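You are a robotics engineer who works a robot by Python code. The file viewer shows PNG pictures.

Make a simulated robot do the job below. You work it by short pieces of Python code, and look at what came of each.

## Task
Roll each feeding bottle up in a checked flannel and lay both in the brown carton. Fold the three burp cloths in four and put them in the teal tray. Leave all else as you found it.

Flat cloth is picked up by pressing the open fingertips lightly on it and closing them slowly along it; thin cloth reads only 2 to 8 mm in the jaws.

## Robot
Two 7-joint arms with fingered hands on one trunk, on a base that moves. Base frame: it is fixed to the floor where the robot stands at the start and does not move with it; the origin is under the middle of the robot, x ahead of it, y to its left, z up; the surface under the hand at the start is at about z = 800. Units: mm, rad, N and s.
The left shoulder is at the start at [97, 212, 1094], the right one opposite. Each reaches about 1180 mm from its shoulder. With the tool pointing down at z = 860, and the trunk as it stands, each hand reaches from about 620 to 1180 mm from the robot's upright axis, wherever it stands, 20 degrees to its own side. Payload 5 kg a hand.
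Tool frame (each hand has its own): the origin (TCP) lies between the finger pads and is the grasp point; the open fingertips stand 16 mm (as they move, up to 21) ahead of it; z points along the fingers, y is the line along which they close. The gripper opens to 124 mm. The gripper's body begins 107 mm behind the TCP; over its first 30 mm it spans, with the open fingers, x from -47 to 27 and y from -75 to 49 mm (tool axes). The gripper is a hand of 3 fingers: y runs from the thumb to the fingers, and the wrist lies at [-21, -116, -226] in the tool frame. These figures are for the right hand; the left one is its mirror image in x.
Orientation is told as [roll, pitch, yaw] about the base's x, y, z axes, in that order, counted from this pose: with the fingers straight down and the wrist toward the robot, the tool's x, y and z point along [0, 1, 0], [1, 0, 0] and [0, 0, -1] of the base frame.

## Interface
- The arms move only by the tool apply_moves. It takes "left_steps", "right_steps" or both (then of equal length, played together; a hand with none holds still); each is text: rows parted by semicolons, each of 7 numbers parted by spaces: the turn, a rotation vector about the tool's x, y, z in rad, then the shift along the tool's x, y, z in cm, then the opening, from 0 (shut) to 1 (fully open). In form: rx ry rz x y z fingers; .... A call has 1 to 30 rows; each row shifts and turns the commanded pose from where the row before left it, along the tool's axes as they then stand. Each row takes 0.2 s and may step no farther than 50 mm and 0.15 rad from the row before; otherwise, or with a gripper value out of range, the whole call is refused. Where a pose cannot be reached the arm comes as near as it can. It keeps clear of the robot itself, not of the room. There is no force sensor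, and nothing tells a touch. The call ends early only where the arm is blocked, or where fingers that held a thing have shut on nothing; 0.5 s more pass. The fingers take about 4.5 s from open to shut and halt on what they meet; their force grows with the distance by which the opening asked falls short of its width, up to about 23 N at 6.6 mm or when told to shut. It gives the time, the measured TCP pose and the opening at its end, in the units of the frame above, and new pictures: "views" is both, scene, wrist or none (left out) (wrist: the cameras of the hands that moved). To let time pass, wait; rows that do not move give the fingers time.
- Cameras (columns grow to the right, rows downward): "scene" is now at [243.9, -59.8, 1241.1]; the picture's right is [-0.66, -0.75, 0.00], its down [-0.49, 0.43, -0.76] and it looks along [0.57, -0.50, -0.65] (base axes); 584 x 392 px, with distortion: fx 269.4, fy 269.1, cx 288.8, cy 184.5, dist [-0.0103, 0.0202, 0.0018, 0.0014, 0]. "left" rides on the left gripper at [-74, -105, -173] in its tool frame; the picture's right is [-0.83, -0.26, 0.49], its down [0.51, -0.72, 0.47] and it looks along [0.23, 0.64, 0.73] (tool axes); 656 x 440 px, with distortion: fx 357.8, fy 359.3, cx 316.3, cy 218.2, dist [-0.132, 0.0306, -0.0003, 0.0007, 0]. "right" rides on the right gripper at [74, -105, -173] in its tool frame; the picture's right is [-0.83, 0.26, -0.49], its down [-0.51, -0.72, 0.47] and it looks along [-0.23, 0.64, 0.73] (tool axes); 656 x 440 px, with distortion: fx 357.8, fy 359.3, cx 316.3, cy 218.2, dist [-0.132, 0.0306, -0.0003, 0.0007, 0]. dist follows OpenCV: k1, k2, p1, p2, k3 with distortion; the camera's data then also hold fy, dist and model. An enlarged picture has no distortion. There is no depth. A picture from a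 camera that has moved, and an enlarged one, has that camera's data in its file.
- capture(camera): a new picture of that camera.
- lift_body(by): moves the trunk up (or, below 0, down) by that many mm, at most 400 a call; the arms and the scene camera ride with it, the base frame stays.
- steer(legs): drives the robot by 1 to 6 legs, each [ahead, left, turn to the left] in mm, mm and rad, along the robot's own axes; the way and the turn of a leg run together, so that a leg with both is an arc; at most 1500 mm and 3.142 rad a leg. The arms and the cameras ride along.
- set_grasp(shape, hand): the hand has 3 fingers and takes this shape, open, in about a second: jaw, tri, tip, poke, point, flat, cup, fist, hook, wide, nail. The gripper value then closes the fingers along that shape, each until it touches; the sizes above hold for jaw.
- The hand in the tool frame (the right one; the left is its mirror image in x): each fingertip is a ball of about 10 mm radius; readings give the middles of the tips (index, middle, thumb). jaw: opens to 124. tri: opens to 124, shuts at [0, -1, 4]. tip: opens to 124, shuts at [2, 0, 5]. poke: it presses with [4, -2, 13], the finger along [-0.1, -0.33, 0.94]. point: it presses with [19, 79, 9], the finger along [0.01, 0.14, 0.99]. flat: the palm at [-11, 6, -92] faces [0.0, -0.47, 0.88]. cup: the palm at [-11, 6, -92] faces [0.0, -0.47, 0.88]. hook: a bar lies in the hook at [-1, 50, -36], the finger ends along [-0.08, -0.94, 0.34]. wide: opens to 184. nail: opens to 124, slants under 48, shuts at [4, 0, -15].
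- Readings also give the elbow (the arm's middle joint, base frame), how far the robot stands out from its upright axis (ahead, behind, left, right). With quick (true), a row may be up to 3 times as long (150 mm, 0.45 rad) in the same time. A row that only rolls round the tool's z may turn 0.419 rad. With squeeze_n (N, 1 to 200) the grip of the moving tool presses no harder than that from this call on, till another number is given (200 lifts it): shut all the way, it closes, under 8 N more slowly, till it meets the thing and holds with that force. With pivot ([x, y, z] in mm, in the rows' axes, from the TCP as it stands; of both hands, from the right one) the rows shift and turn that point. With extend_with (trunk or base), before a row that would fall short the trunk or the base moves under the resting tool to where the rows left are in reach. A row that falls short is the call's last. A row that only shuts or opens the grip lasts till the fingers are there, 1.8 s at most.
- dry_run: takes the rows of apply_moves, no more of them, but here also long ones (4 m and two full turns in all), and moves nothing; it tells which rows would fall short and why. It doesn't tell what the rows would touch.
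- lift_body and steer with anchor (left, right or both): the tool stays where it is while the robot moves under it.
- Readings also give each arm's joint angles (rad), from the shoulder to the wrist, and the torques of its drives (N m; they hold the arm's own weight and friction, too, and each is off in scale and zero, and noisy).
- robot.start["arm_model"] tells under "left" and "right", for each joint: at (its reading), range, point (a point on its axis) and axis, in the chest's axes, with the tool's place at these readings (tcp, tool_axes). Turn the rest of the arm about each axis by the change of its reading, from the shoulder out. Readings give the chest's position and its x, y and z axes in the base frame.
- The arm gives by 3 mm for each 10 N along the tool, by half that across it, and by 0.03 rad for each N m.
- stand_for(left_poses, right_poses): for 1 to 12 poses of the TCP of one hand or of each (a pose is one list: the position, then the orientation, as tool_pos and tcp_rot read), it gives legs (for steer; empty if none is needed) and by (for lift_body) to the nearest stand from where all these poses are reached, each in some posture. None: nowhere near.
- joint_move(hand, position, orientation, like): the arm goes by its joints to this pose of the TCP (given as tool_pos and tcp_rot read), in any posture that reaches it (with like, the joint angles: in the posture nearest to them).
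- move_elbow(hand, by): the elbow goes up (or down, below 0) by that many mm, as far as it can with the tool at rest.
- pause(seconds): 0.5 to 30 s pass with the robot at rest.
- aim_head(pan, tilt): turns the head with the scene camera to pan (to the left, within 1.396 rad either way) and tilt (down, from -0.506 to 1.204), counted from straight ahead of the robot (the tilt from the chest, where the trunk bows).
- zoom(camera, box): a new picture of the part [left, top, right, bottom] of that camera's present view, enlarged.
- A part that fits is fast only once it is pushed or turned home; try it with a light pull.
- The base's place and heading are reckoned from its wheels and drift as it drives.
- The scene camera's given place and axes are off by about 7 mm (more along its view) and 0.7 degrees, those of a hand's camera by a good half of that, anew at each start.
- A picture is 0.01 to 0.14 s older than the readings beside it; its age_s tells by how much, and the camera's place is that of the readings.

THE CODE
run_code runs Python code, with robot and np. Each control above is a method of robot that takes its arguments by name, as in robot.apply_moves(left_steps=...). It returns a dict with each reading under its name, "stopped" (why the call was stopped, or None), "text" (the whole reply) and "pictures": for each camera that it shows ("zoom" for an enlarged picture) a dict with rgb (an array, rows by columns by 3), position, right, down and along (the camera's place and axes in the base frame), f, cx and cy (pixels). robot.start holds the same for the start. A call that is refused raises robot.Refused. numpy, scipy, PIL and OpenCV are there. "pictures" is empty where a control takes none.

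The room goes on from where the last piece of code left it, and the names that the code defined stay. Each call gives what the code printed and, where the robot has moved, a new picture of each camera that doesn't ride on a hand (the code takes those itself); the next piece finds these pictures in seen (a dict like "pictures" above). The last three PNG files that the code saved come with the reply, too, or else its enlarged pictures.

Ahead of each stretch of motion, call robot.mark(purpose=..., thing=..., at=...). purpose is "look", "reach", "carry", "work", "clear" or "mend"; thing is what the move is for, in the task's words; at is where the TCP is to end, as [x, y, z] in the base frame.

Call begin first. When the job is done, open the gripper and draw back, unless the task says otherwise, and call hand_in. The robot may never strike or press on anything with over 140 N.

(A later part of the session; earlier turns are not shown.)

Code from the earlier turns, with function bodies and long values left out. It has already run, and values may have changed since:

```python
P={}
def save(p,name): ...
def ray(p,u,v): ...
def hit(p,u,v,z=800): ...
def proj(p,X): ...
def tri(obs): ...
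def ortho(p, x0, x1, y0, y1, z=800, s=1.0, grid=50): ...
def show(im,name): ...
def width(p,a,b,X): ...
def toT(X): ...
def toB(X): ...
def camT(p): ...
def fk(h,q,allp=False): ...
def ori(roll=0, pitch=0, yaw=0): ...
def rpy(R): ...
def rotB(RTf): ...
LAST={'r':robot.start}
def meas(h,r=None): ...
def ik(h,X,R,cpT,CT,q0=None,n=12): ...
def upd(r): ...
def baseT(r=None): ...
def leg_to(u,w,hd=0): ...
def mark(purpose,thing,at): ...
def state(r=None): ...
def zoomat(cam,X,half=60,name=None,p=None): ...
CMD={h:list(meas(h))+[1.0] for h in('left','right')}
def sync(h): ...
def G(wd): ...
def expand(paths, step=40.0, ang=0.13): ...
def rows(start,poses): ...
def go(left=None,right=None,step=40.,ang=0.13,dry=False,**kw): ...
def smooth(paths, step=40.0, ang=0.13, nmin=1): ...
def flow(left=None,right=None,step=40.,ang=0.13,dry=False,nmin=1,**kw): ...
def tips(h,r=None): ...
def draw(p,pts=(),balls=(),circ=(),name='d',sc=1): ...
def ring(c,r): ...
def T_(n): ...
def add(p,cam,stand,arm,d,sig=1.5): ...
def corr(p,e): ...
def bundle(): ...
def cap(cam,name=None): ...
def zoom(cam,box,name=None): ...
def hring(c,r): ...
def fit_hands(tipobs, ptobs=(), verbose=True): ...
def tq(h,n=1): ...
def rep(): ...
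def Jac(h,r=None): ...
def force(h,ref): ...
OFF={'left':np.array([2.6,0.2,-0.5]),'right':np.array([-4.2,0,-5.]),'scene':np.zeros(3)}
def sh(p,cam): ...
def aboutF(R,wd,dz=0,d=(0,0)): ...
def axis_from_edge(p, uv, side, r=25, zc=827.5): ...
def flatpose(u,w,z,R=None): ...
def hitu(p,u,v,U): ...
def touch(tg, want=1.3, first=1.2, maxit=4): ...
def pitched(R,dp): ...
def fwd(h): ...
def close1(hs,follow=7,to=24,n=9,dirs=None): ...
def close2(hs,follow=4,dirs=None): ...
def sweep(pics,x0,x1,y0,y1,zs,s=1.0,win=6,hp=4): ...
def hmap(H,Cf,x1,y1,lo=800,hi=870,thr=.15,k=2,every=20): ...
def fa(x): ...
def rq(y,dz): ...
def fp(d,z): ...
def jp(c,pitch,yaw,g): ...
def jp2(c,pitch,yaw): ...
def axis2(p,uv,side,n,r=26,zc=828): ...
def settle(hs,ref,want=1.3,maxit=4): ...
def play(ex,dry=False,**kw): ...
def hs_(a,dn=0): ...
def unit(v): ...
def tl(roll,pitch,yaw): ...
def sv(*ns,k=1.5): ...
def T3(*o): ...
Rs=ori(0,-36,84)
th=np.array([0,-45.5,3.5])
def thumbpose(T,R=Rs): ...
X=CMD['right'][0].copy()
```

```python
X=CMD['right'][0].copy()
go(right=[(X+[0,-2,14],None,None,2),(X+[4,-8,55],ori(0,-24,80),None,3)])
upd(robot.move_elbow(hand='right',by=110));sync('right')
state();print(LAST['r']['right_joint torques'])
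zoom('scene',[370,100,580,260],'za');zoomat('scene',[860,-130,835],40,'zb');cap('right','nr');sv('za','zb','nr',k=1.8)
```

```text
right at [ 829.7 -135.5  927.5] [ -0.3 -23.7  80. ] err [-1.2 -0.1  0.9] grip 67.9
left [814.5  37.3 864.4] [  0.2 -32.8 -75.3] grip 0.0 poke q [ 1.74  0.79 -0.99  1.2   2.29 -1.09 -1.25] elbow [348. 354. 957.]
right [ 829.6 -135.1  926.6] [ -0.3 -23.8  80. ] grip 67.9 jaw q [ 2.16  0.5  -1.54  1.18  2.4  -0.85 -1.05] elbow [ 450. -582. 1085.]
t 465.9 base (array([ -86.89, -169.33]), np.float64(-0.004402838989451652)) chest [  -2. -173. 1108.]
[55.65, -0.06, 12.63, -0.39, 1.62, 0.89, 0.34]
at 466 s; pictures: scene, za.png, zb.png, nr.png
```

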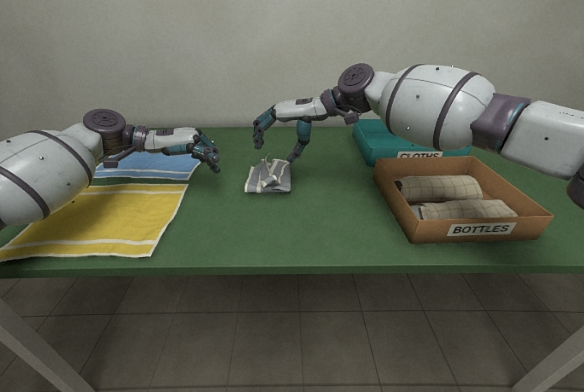

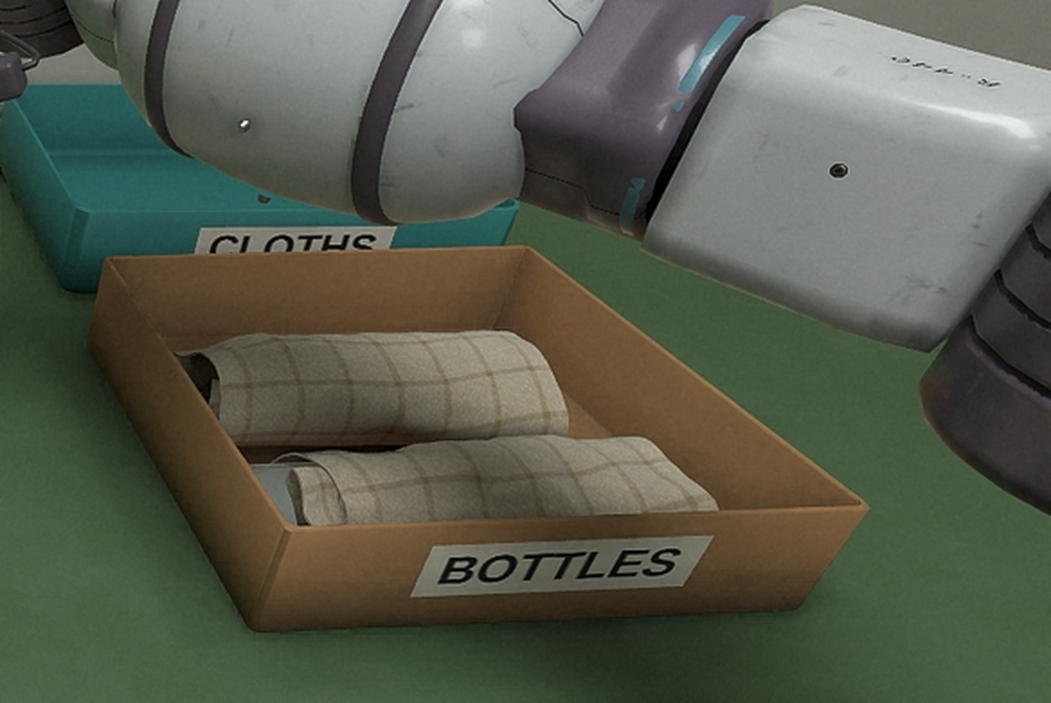

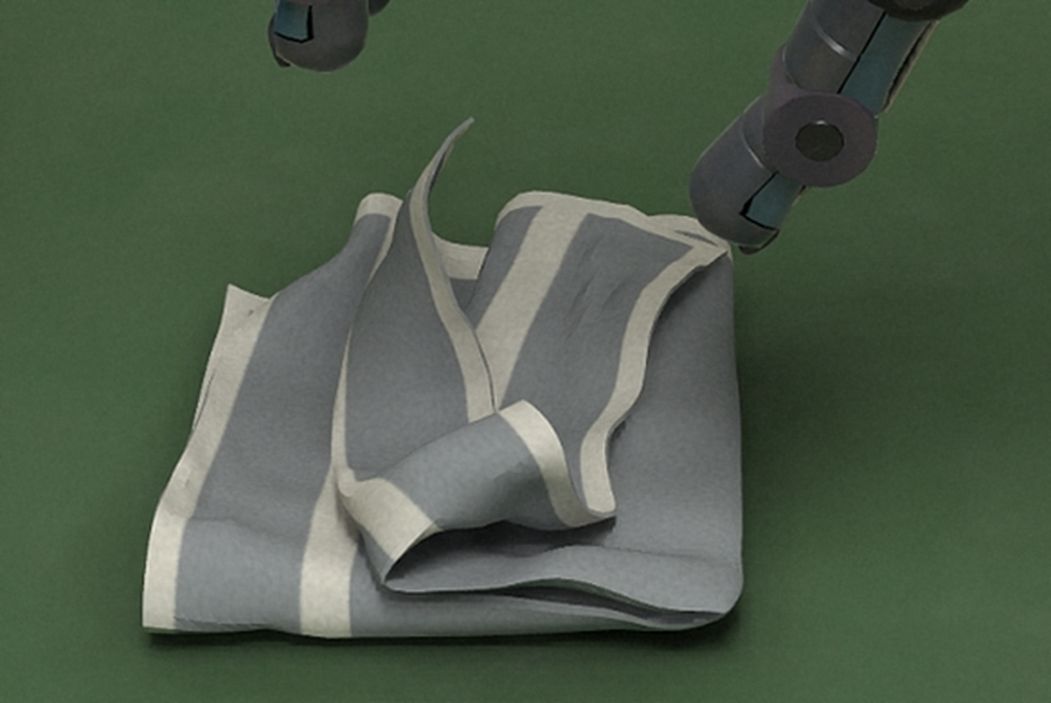

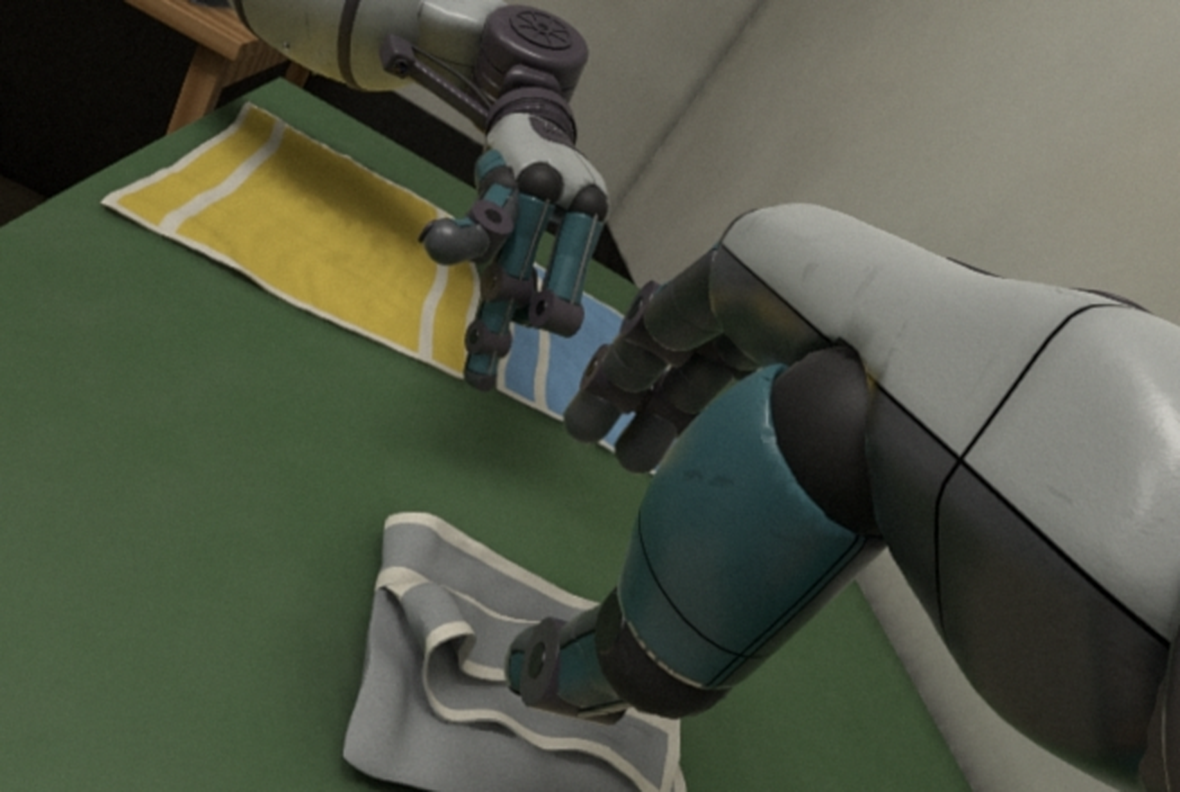

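```python
za=P['za'];k=1.8
for nm,px in [('near-left',(288,528)),('near-right',(868,503)),('far-left',(106,258)),('far-right',(528,245))]:
    print(nm,hit(za,px[0]/k,px[1]/k,871))
ns=P['ns']
zoom('scene',[385,160,465,230],'zb');zoom('scene',[450,160,540,230],'zc');sv('zb','zc',k=1.8)
print(list(P.keys()))
```

```text
near-left [ 608.24 -439.06  871.  ]
near-right [ 624.78 -727.66  871.  ]
far-left [ 871.44 -425.56  871.  ]
far-right [ 887.96 -712.6   871.  ]
['s0', 'z1', 'z2', 's1', 'left0', 'right0', 'z3', 'zb1', 's2', 'z4', 'z5', 'z6', 'zl', 'zr', 'zr2', 's3', 'l1', 'zs', 'zl2', 'zs2', 'r1', 'za', 'zb', 'zc', 'zd', 'ze', 'ns', 'nl', 'nr']
at 466 s; pictures: zc.png, zb.png, zc.png
```

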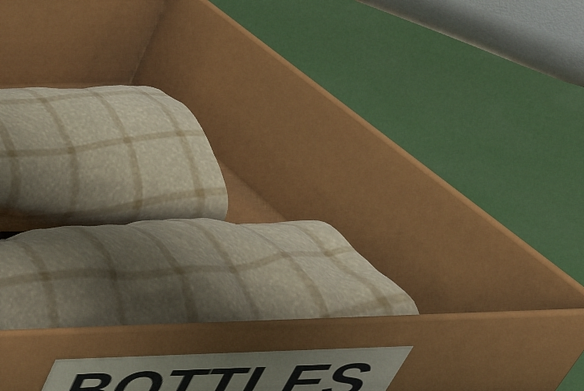

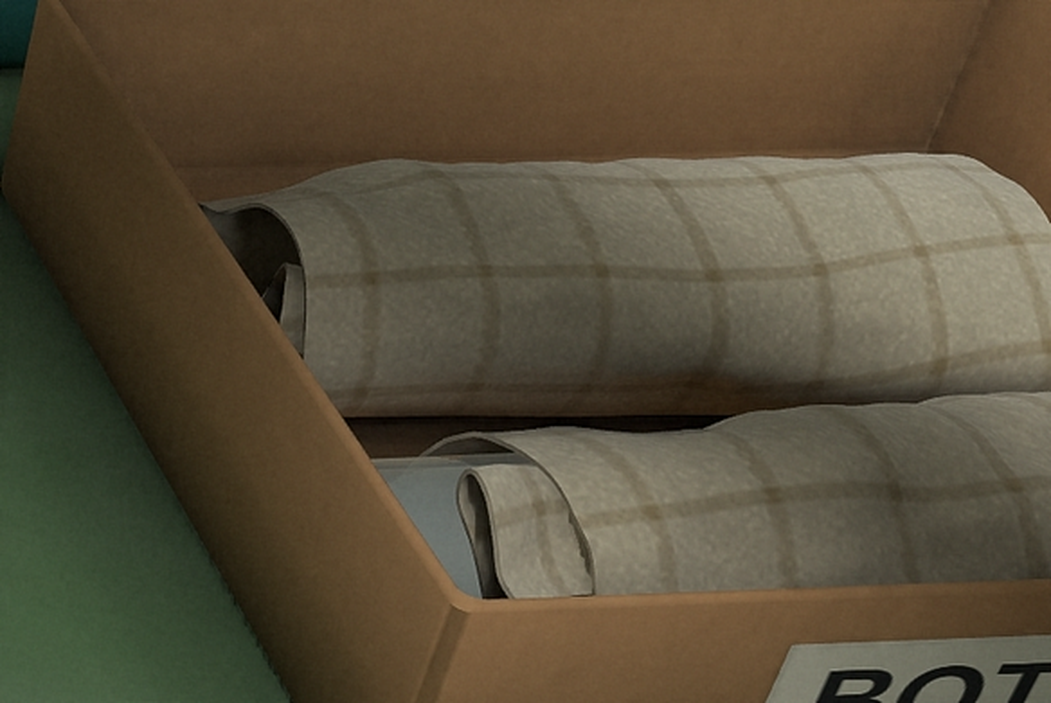

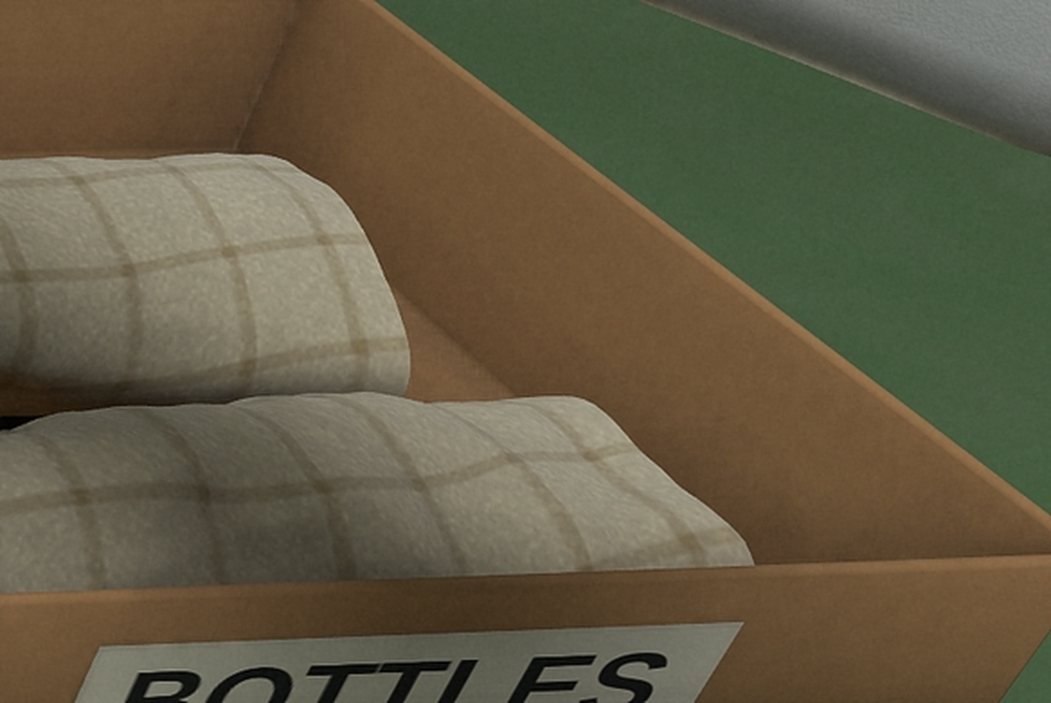

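```python
def armclear(h='right',r=None):
    r=r or LAST['r'];X,R=meas(h,r);W=X+R@np.array([-21 if h=='right' else 21,-116,-226.]);E=toT(np.array(r[h+'_elbow']))
    out=[]
    for box in (((600,895),(-732,-420),875),((940,1195),(-750,-435),872)):
        best=1e9
        for t in np.linspace(0,1,21):
            p=E+(W-E)*t;rad=90 if .33<t<.87 else 62
            q=np.array([np.clip(p[0],*box[0]),np.clip(p[1],*box[1]),min(p[2],box[2])]);best=min(best,np.linalg.norm(p-q)-rad)
        out.append(round(best))
    return out,E.round(),W.round()
print(armclear())
zoom('right',[180,270,400,430],'zc');zoomat('left',[850,-130,835],80,'zb');zoomat('scene',[850,-130,835],30,'za')
sv('za','zb','zc',k=1.8)
```

```text
([121, 197], array([ 450., -582., 1085.]), array([ 815., -333., 1087.]))
at 466 s; pictures: za.png, zb.png, zc.png
```

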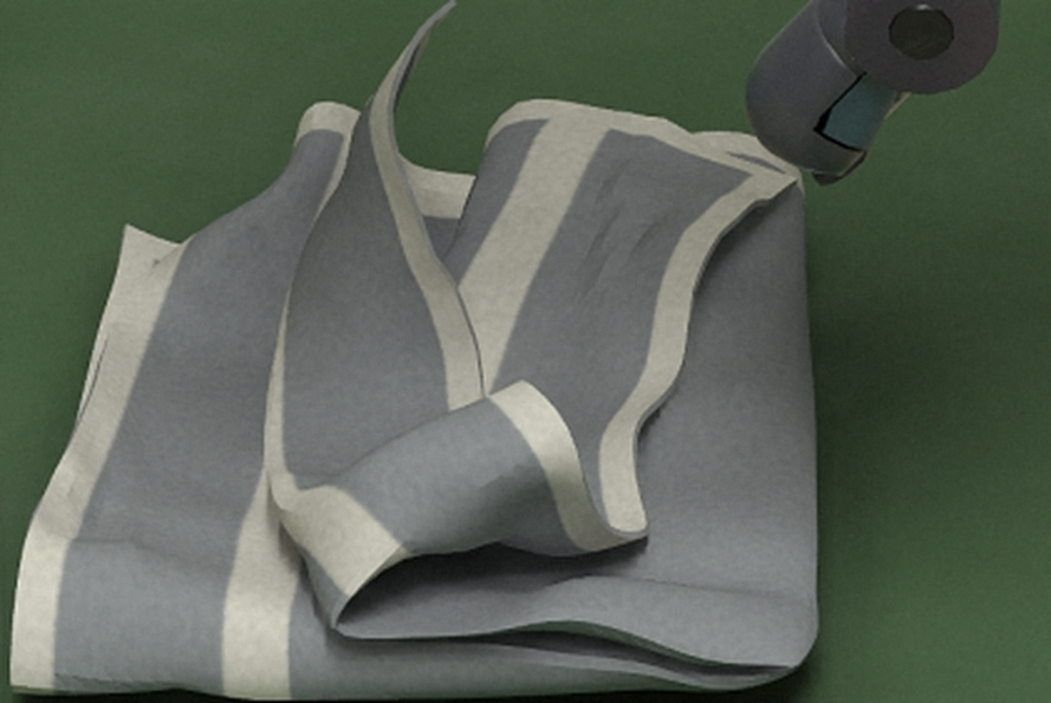

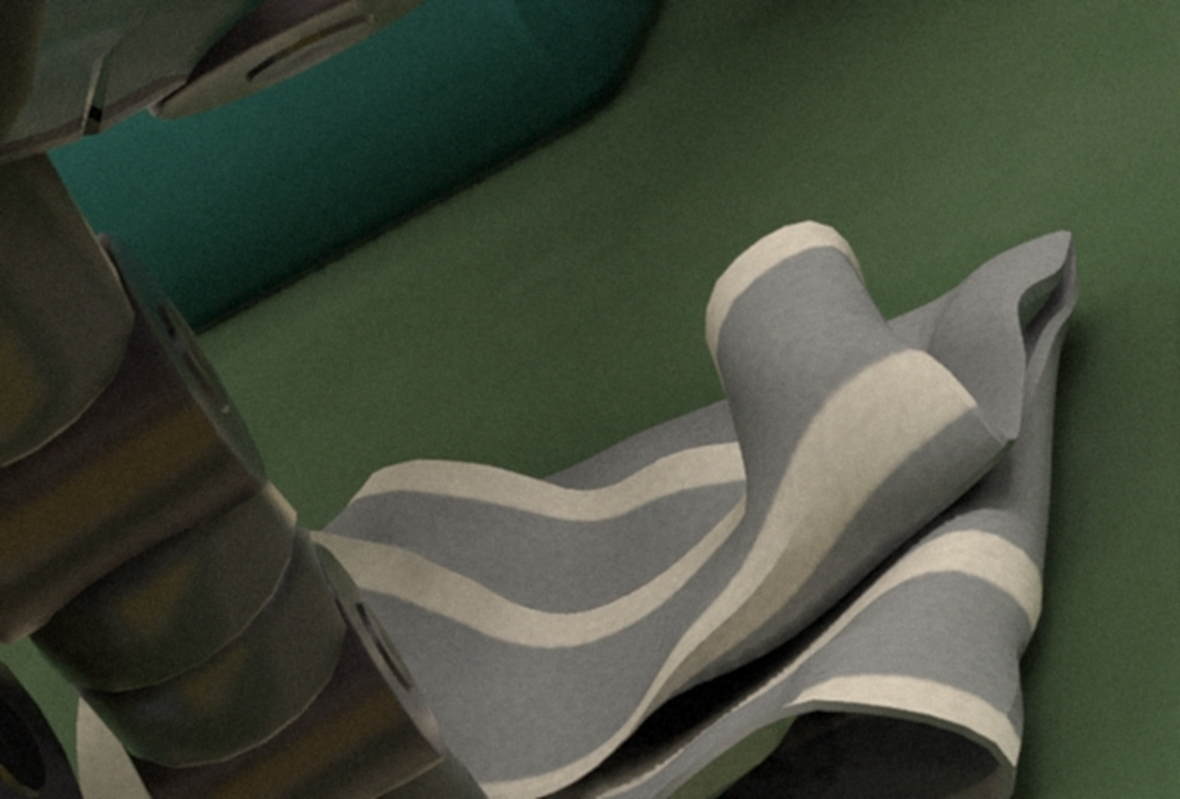

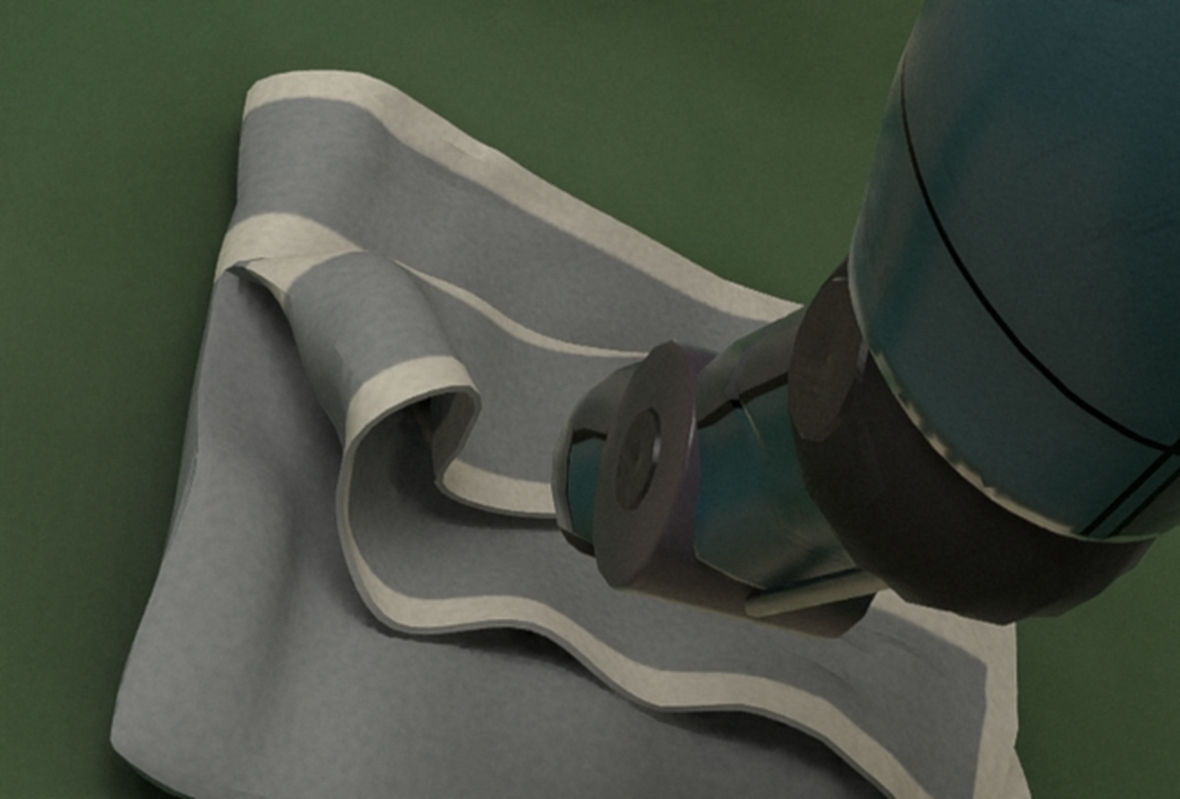

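```python
zb=sh(P['zb'],'left');zc=sh(P['zc'],'right');za=P['za'];k=1.8
def epi(pa,ua,va,pb,pts):
    # best match of a point in pa with a polyline in pb
    pts=np.array(pts,float);best=None
    for a,b in zip(pts[:-1],pts[1:]):
        for t in np.linspace(0,1,30):
            q=a+(b-a)*t;X,e=tri([(pa,ua/k,va/k),(pb,q[0]/k,q[1]/k)])
            if best is None or e[0]<best[1]: best=(X,e[0],q)
    return best
edge=[(390,632),(450,632),(530,628),(600,675),(660,710),(740,710),(810,740),(885,797)]
for px in [(645,535),(640,440),(670,400),(688,350),(697,280),(720,235),(765,200)]:
    print(px,epi(za,*px,zc,edge))
print('tube top',T3((za,525,381),(zc,465,385),(zb,760,240)))
```

```text
(645, 535) (array([ 831.87, -148.42,  811.58]), 0.0, array([396.21, 632.  ]))
(640, 440) (array([ 849.76, -147.41,  818.52]), 0.1, array([521.72, 628.41]))
(670, 400) (array([ 854.76, -152.4 ,  823.24]), 0.0, array([566.21, 652.31]))
(688, 350) (array([ 876.46, -155.09,  819.59]), 0.0, array([673.79, 710.  ]))
(697, 280) (array([ 891.66, -156.52,  824.42]), 0.0, array([771.38, 723.45]))
(720, 235) (array([ 913.35, -160.37,  820.64]), 0.0, array([869.48, 785.21]))
(765, 200) (array([ 904.22, -168.39,  833.06]), 0.0, array([879.83, 793.07]))
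tube top (array([ 821.19, -130.91,  846.72]), [1.5, 2.1, 3.3])
at 466 s; pictures: none, as the robot has not moved
```

```python
mark('mend','grey burp cloth, turned-back hem',[897,-110,850])
Rs=ori(0,-28,82)
def thumbpose(T,R=None):
    R=Rs if R is None else R
    return np.array(T,float)-OFF['right']-R@th
flow(right=[(thumbpose([875,-184,868]),Rs,G(70)),(thumbpose([893,-177,838]),Rs,None)],step=25)
print(armclear())
if armclear()[0][0]>45:
    flow(right=[(thumbpose([894,-172,821]),Rs,None),(thumbpose([893,-157,820.5]),Rs,None),(thumbpose([891,-143,825]),Rs,None)],step=9)
print(armclear());print(tips('right')+OFF['right'])
zoomat('right',[875,-145,830],150,'zc');zoomat('scene',[860,-130,835],40,'za');sv('za','zc',k=1.8)
```

```text
right at [ 902.6 -138.8  867.9] [  0.2 -28.1  82.3] err [0.  0.1 0.4] grip 67.9
([55, 100], array([ 476., -488., 1028.]), array([ 896., -349., 1013.]))
right at [ 900.7 -104.5  854.9] [  0.1 -27.9  82.3] err [0.1 0.4 0.4] grip 67.9
([49, 107], array([ 480., -468., 1023.]), array([ 894., -314., 1000.]))
[[ 892.32  -61.8   866.37]
 [ 916.41  -65.03  866.33]
 [ 891.65 -143.06  824.79]]
at 469 s; pictures: scene, za.png, za.png, zc.png
```

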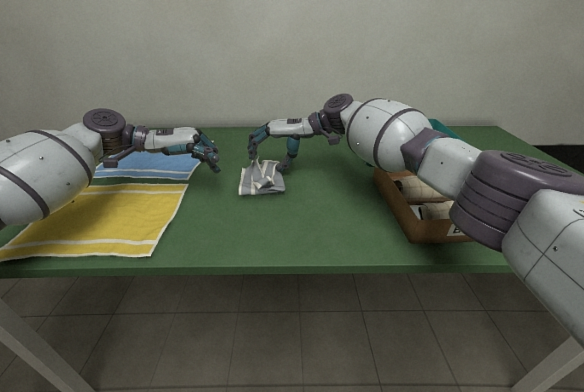

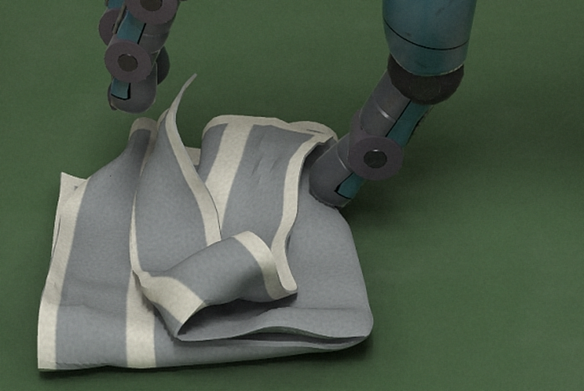

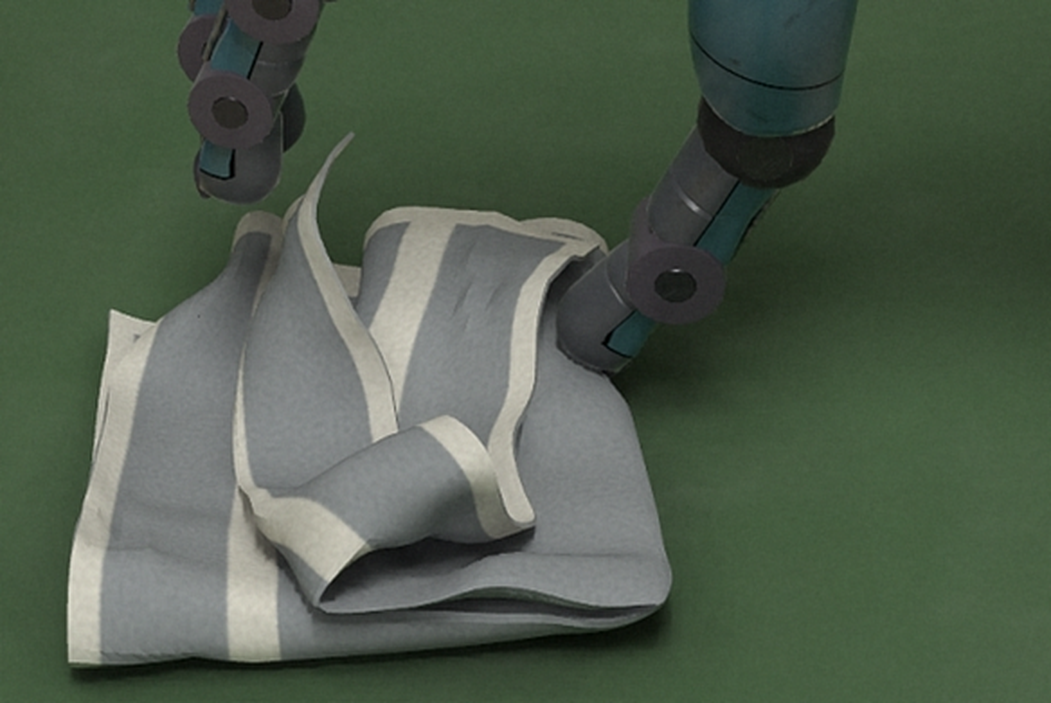

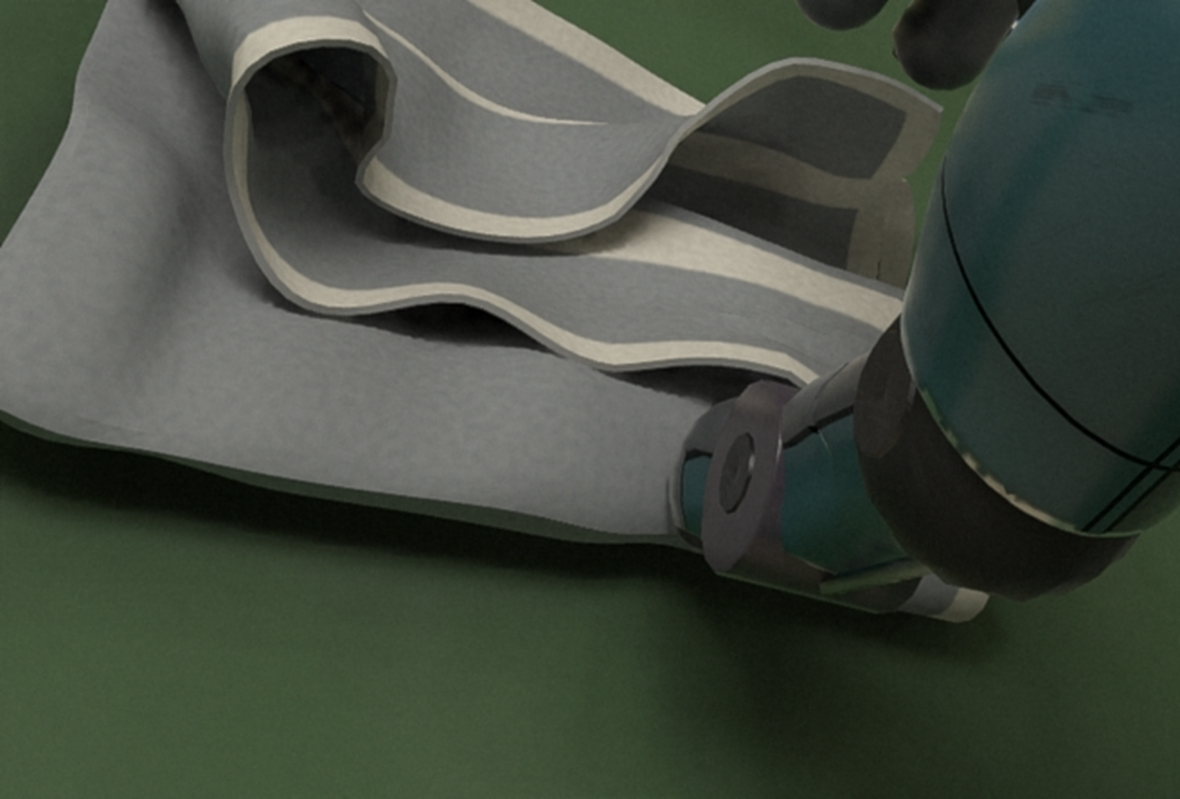

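```python
za=P['za'];zc=sh(P['zc'],'right');k=1.8
edge=[(300,305),(350,317),(450,303),(520,330),(600,372),(700,362),(780,368),(808,385)]
for px in [(533,525),(520,440),(535,400),(540,330)]: print(px,epi(za,*px,zc,edge)[:2])
print('fold',hit(za,655/k,480/k,815),hit(za,630/k,405/k,815),hit(za,668/k,590/k,812))
print('left edge',hit(za,68/k,662/k,806),hit(za,110/k,310/k,806))
```

```text
(533, 525) (array([ 827.3 , -130.44,  812.06]), 0.3)
(520, 440) (array([ 850.71, -127.01,  818.93]), 0.0)
(535, 400) (array([ 865.59, -129.85,  820.15]), 0.0)
(540, 330) (array([ 882.62, -130.63,  828.41]), 0.1)
fold [ 840.24 -157.38  815.  ] [ 871.48 -151.34  815.  ] [ 802.11 -160.5   812.  ]
left edge [784.96 -33.96 806.  ] [929.85 -22.87 806.  ]
at 469 s; pictures: none, as the robot has not moved
```

```python
def thumb_at(h,T,op,pitch,yaw,roll=0):
    R=ori(roll,pitch,yaw);t=np.array([0,-(10.8+0.495*op),4.0-0.016*op]);return np.array(T,float)-OFF[h]-R@t,R,G(op)
flow(right=[thumb_at('right',[888,-153,850],60,-24,84),thumb_at('right',[878,-165,872],35,-14,88),thumb_at('right',[868,-150,858],12,-8,92),thumb_at('right',[866,-144,838],6,-7,92)],step=12,nmin=11)
print(armclear());print(tips('right')+OFF['right'])
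zoomat('right',[865,-130,825],150,'zc');zoomat('scene',[860,-110,835],40,'za');sv('za','zc',k=1.8)
```

```text
right at [ 869.7 -131.1  848.6] [ 0.  -7.2 91.9] err [-0.  -0.3  0. ] grip 7.2
([107, 165], array([ 488., -446., 1074.]), array([ 896., -274., 1058.]))
[[ 856.7  -119.33  840.59]
 [ 880.65 -117.35  840.14]
 [ 866.16 -144.66  839.26]]
at 472 s; pictures: scene, za.png, za.png, zc.png
```

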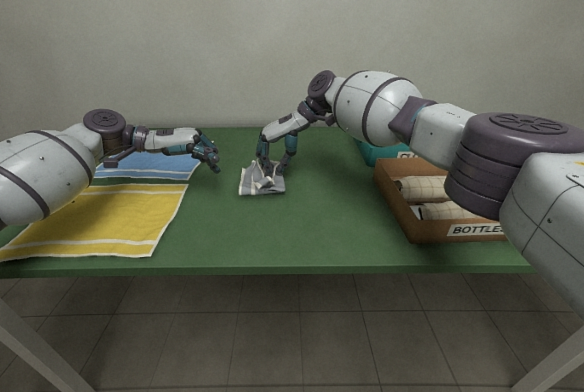

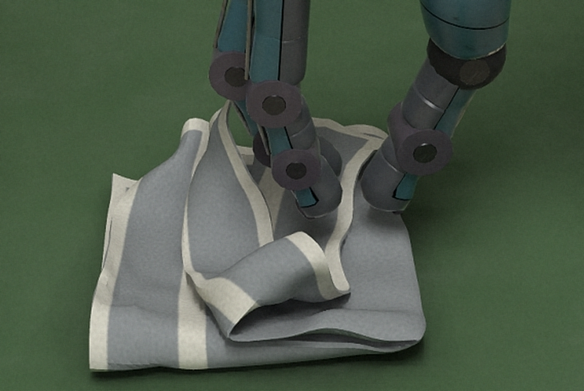

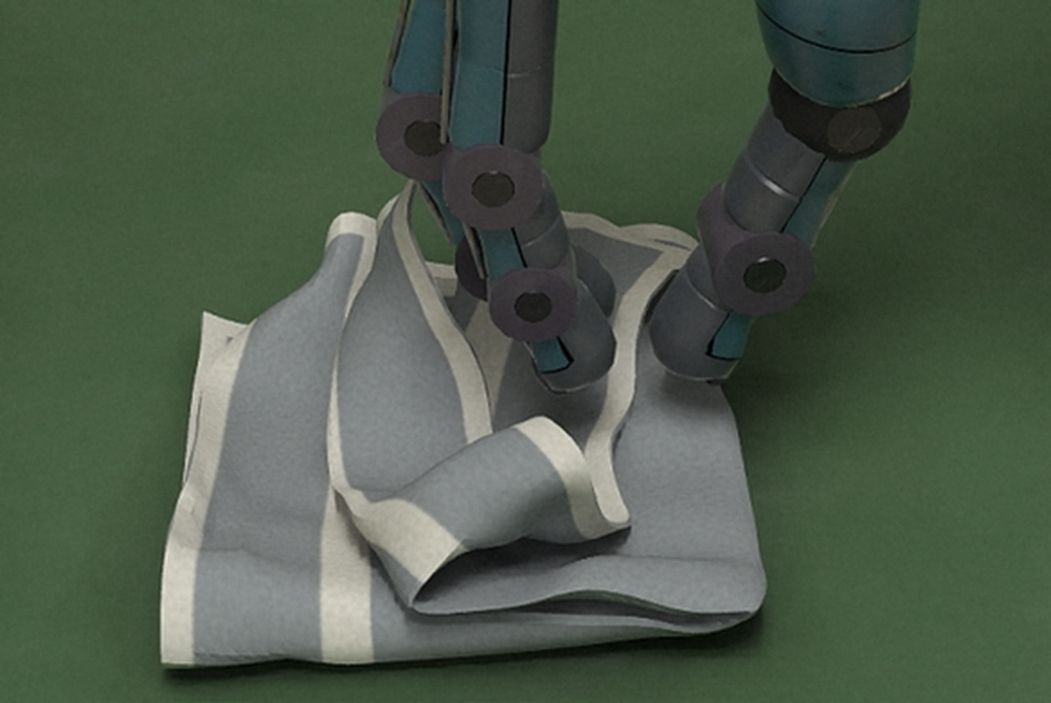

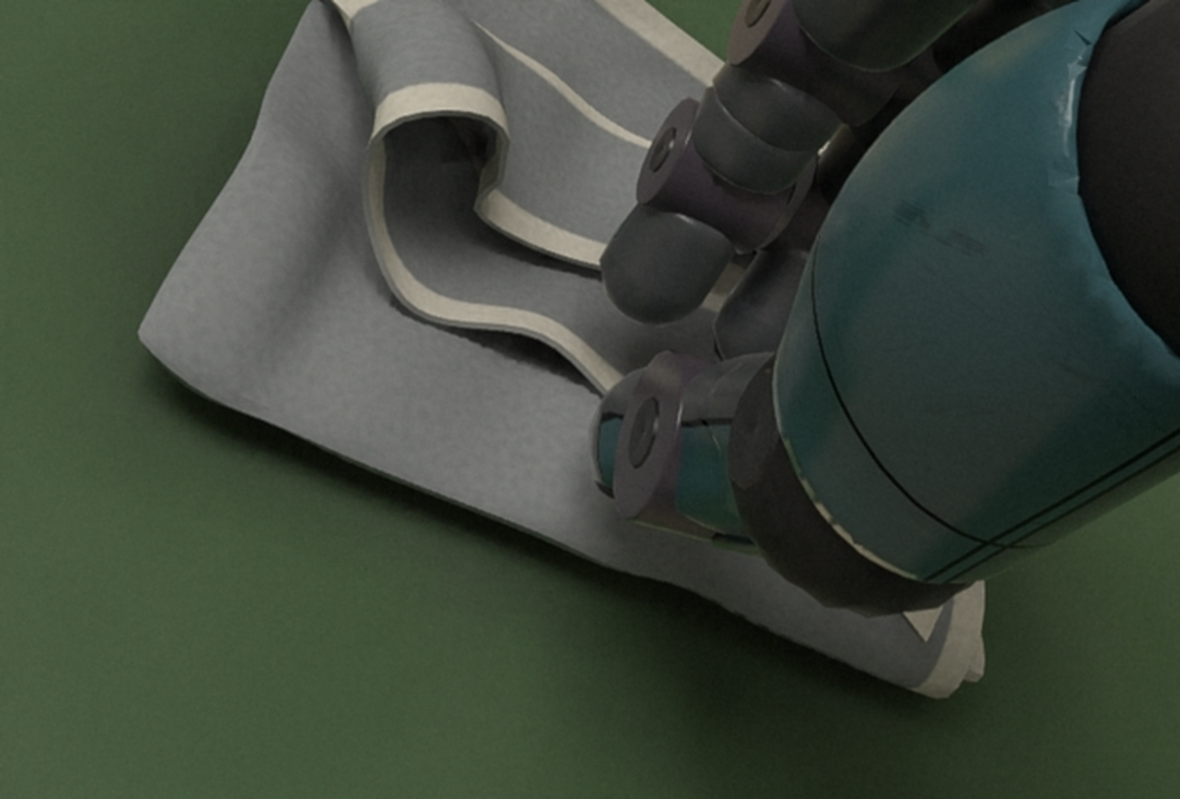

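```python
X,R,g=thumb_at('right',[866,-143,817],7,-13,92);print(X)
print(touch({'right':(X[:2],X[2],R)},want=1.4))
print(tips('right')+OFF['right'])
zt=(CMD['right'][0]+OFF['right']+R@np.array([0,-14.3,3.9]))[2];print('thumb cmd z',zt)
def stroke(ops,zt,dz=4.0):
    return [(*thumb_at('right',[866,-143,zt],op,-np.degrees(np.arcsin(dz/(21+op)))-3.5*np.exp(-op/25),92),1) for op in ops]
go(right=stroke(np.arange(12,62,5.),zt),squeeze_n=10)
print(tips('right')+OFF['right'])
zoomat('right',[865,-100,825],190,'zc');zoomat('scene',[860,-90,835],40,'za');sv('za','zc',k=1.8)
```

```text
[ 869.75 -129.98  829.  ]
right at [ 869.4 -130.4  828.8] [  0.2 -13.   91.9] err [-0.4 -0.4  1. ] grip 6.1
   right z 828.8 err 1.0 F 0.6
{'right': np.float64(828.7999999999998)}
[[ 855.45 -118.09  821.72]
 [ 880.31 -116.33  821.63]
 [ 865.8  -143.41  818.12]]
thumb cmd z 815.7804342723205
right at [ 868.7 -104.7  827.2] [ 0.  -3.3 91.9] err [-0.2 -0.4  1.1] grip 55.1
[[ 854.32  -66.86  818.97]
 [ 877.93  -66.77  818.63]
 [ 865.69 -144.87  817.4 ]]
at 475 s; pictures: scene, za.png, za.png, zc.png
```

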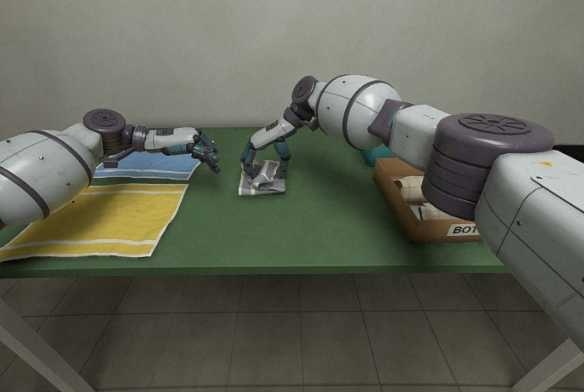

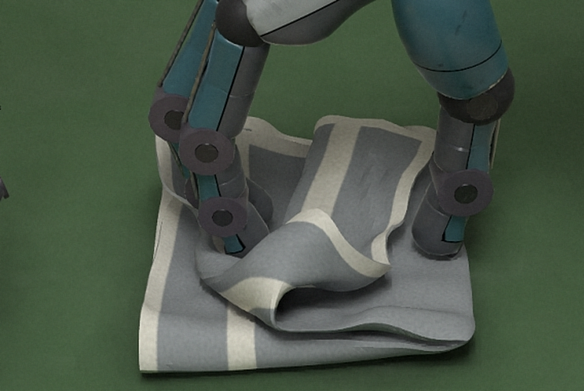

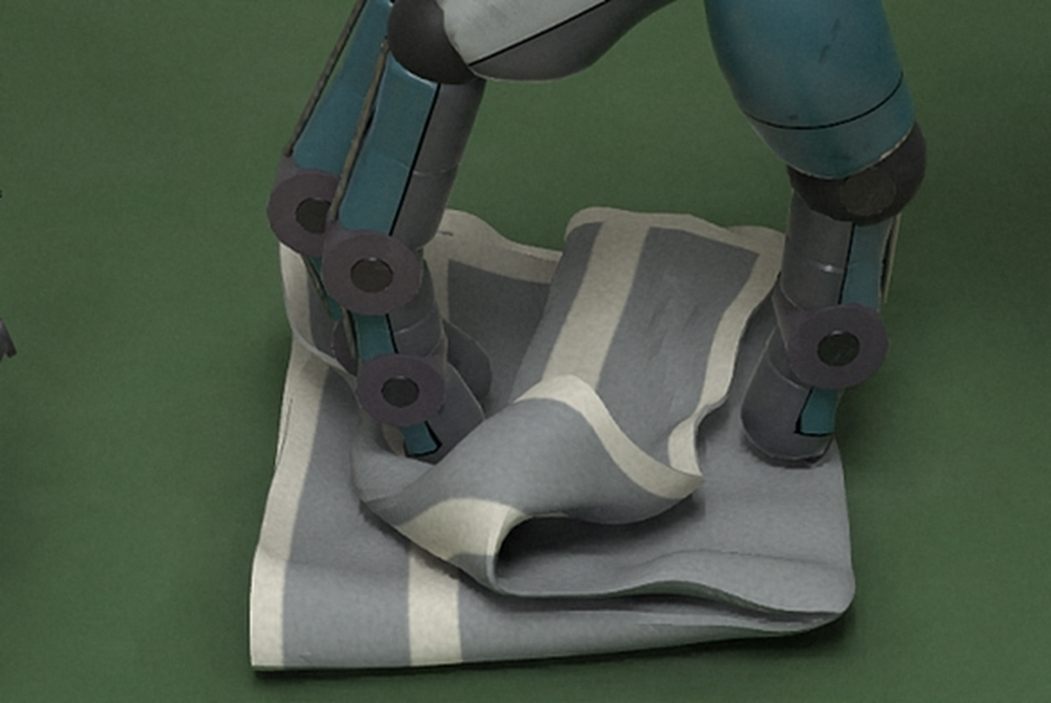

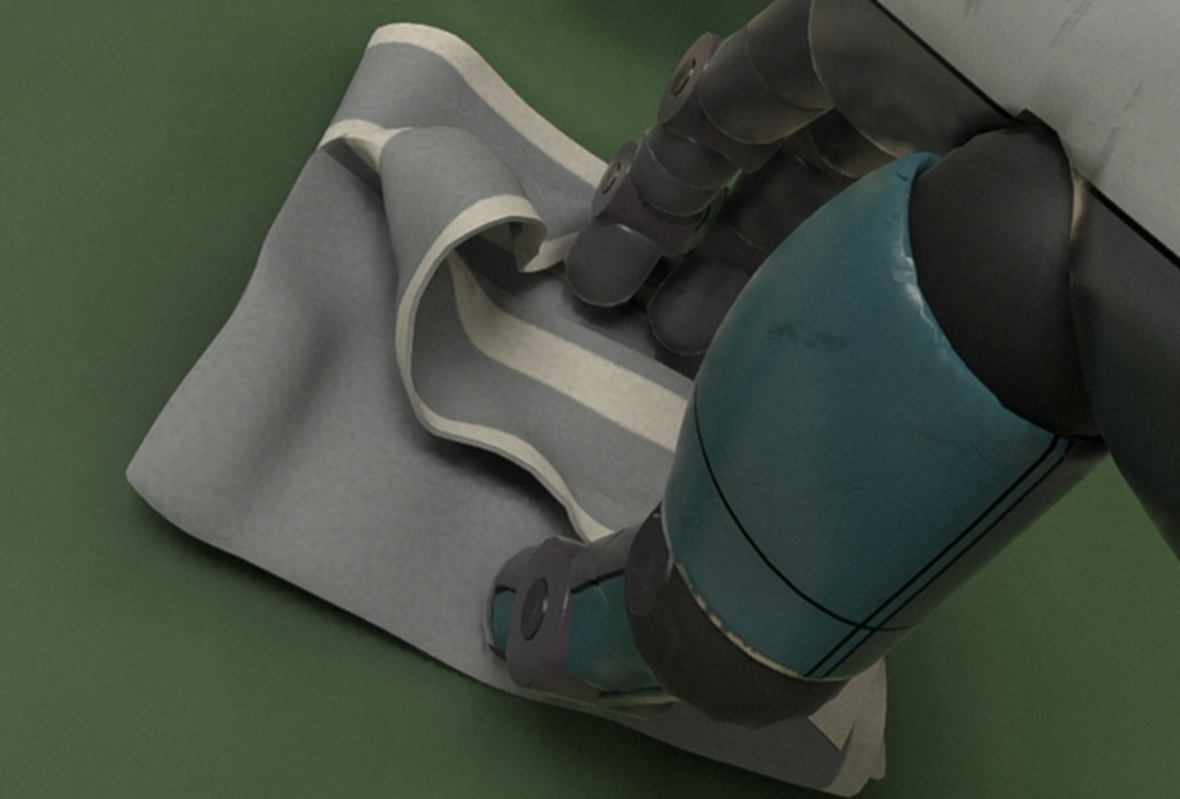

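```python
go(right=stroke(np.arange(62,104,5.),zt,dz=7),squeeze_n=10)
print(tips('right')+OFF['right'])
X=CMD['right'][0].copy()
flow(right=[(X+[0,0,30],None,G(100)),([850,-110,890],ori(4,-4,65),G(75)),([832,-128,895],ori(15,-4,20),G(50)),([826,-132,890],ori(20,-4,5),G(40))],step=25)
print(armclear());print(tips('right')+OFF['right'])
zoomat('right',[850,-100,825],190,'zc');zoomat('scene',[850,-90,835],32,'za');zoomat('left',[850,-90,835],110,'zb');sv('za','zb','zc',k=1.8)
```

```text
right at [867.8 -81.8 827.9] [ 0.1 -3.2 91.9] err [-0.2  0.2  1.2] grip 101.8
[[ 853.34  -21.15  820.62]
 [ 877.56  -21.3   821.52]
 [ 865.16 -143.43  815.54]]
right at [ 826.3 -132.2  891.8] [20.3 -4.   5.3] err [ 0.3 -0.2  1.8] grip 43.2
([179, 302], array([ 436., -558., 1240.]), array([ 706., -242., 1088.]))
[[ 851.06 -120.86  886.54]
 [ 854.68 -142.69  878.26]
 [ 790.83 -133.63  882.28]]
at 481 s; pictures: scene, za.png, zb.png, zc.png
```

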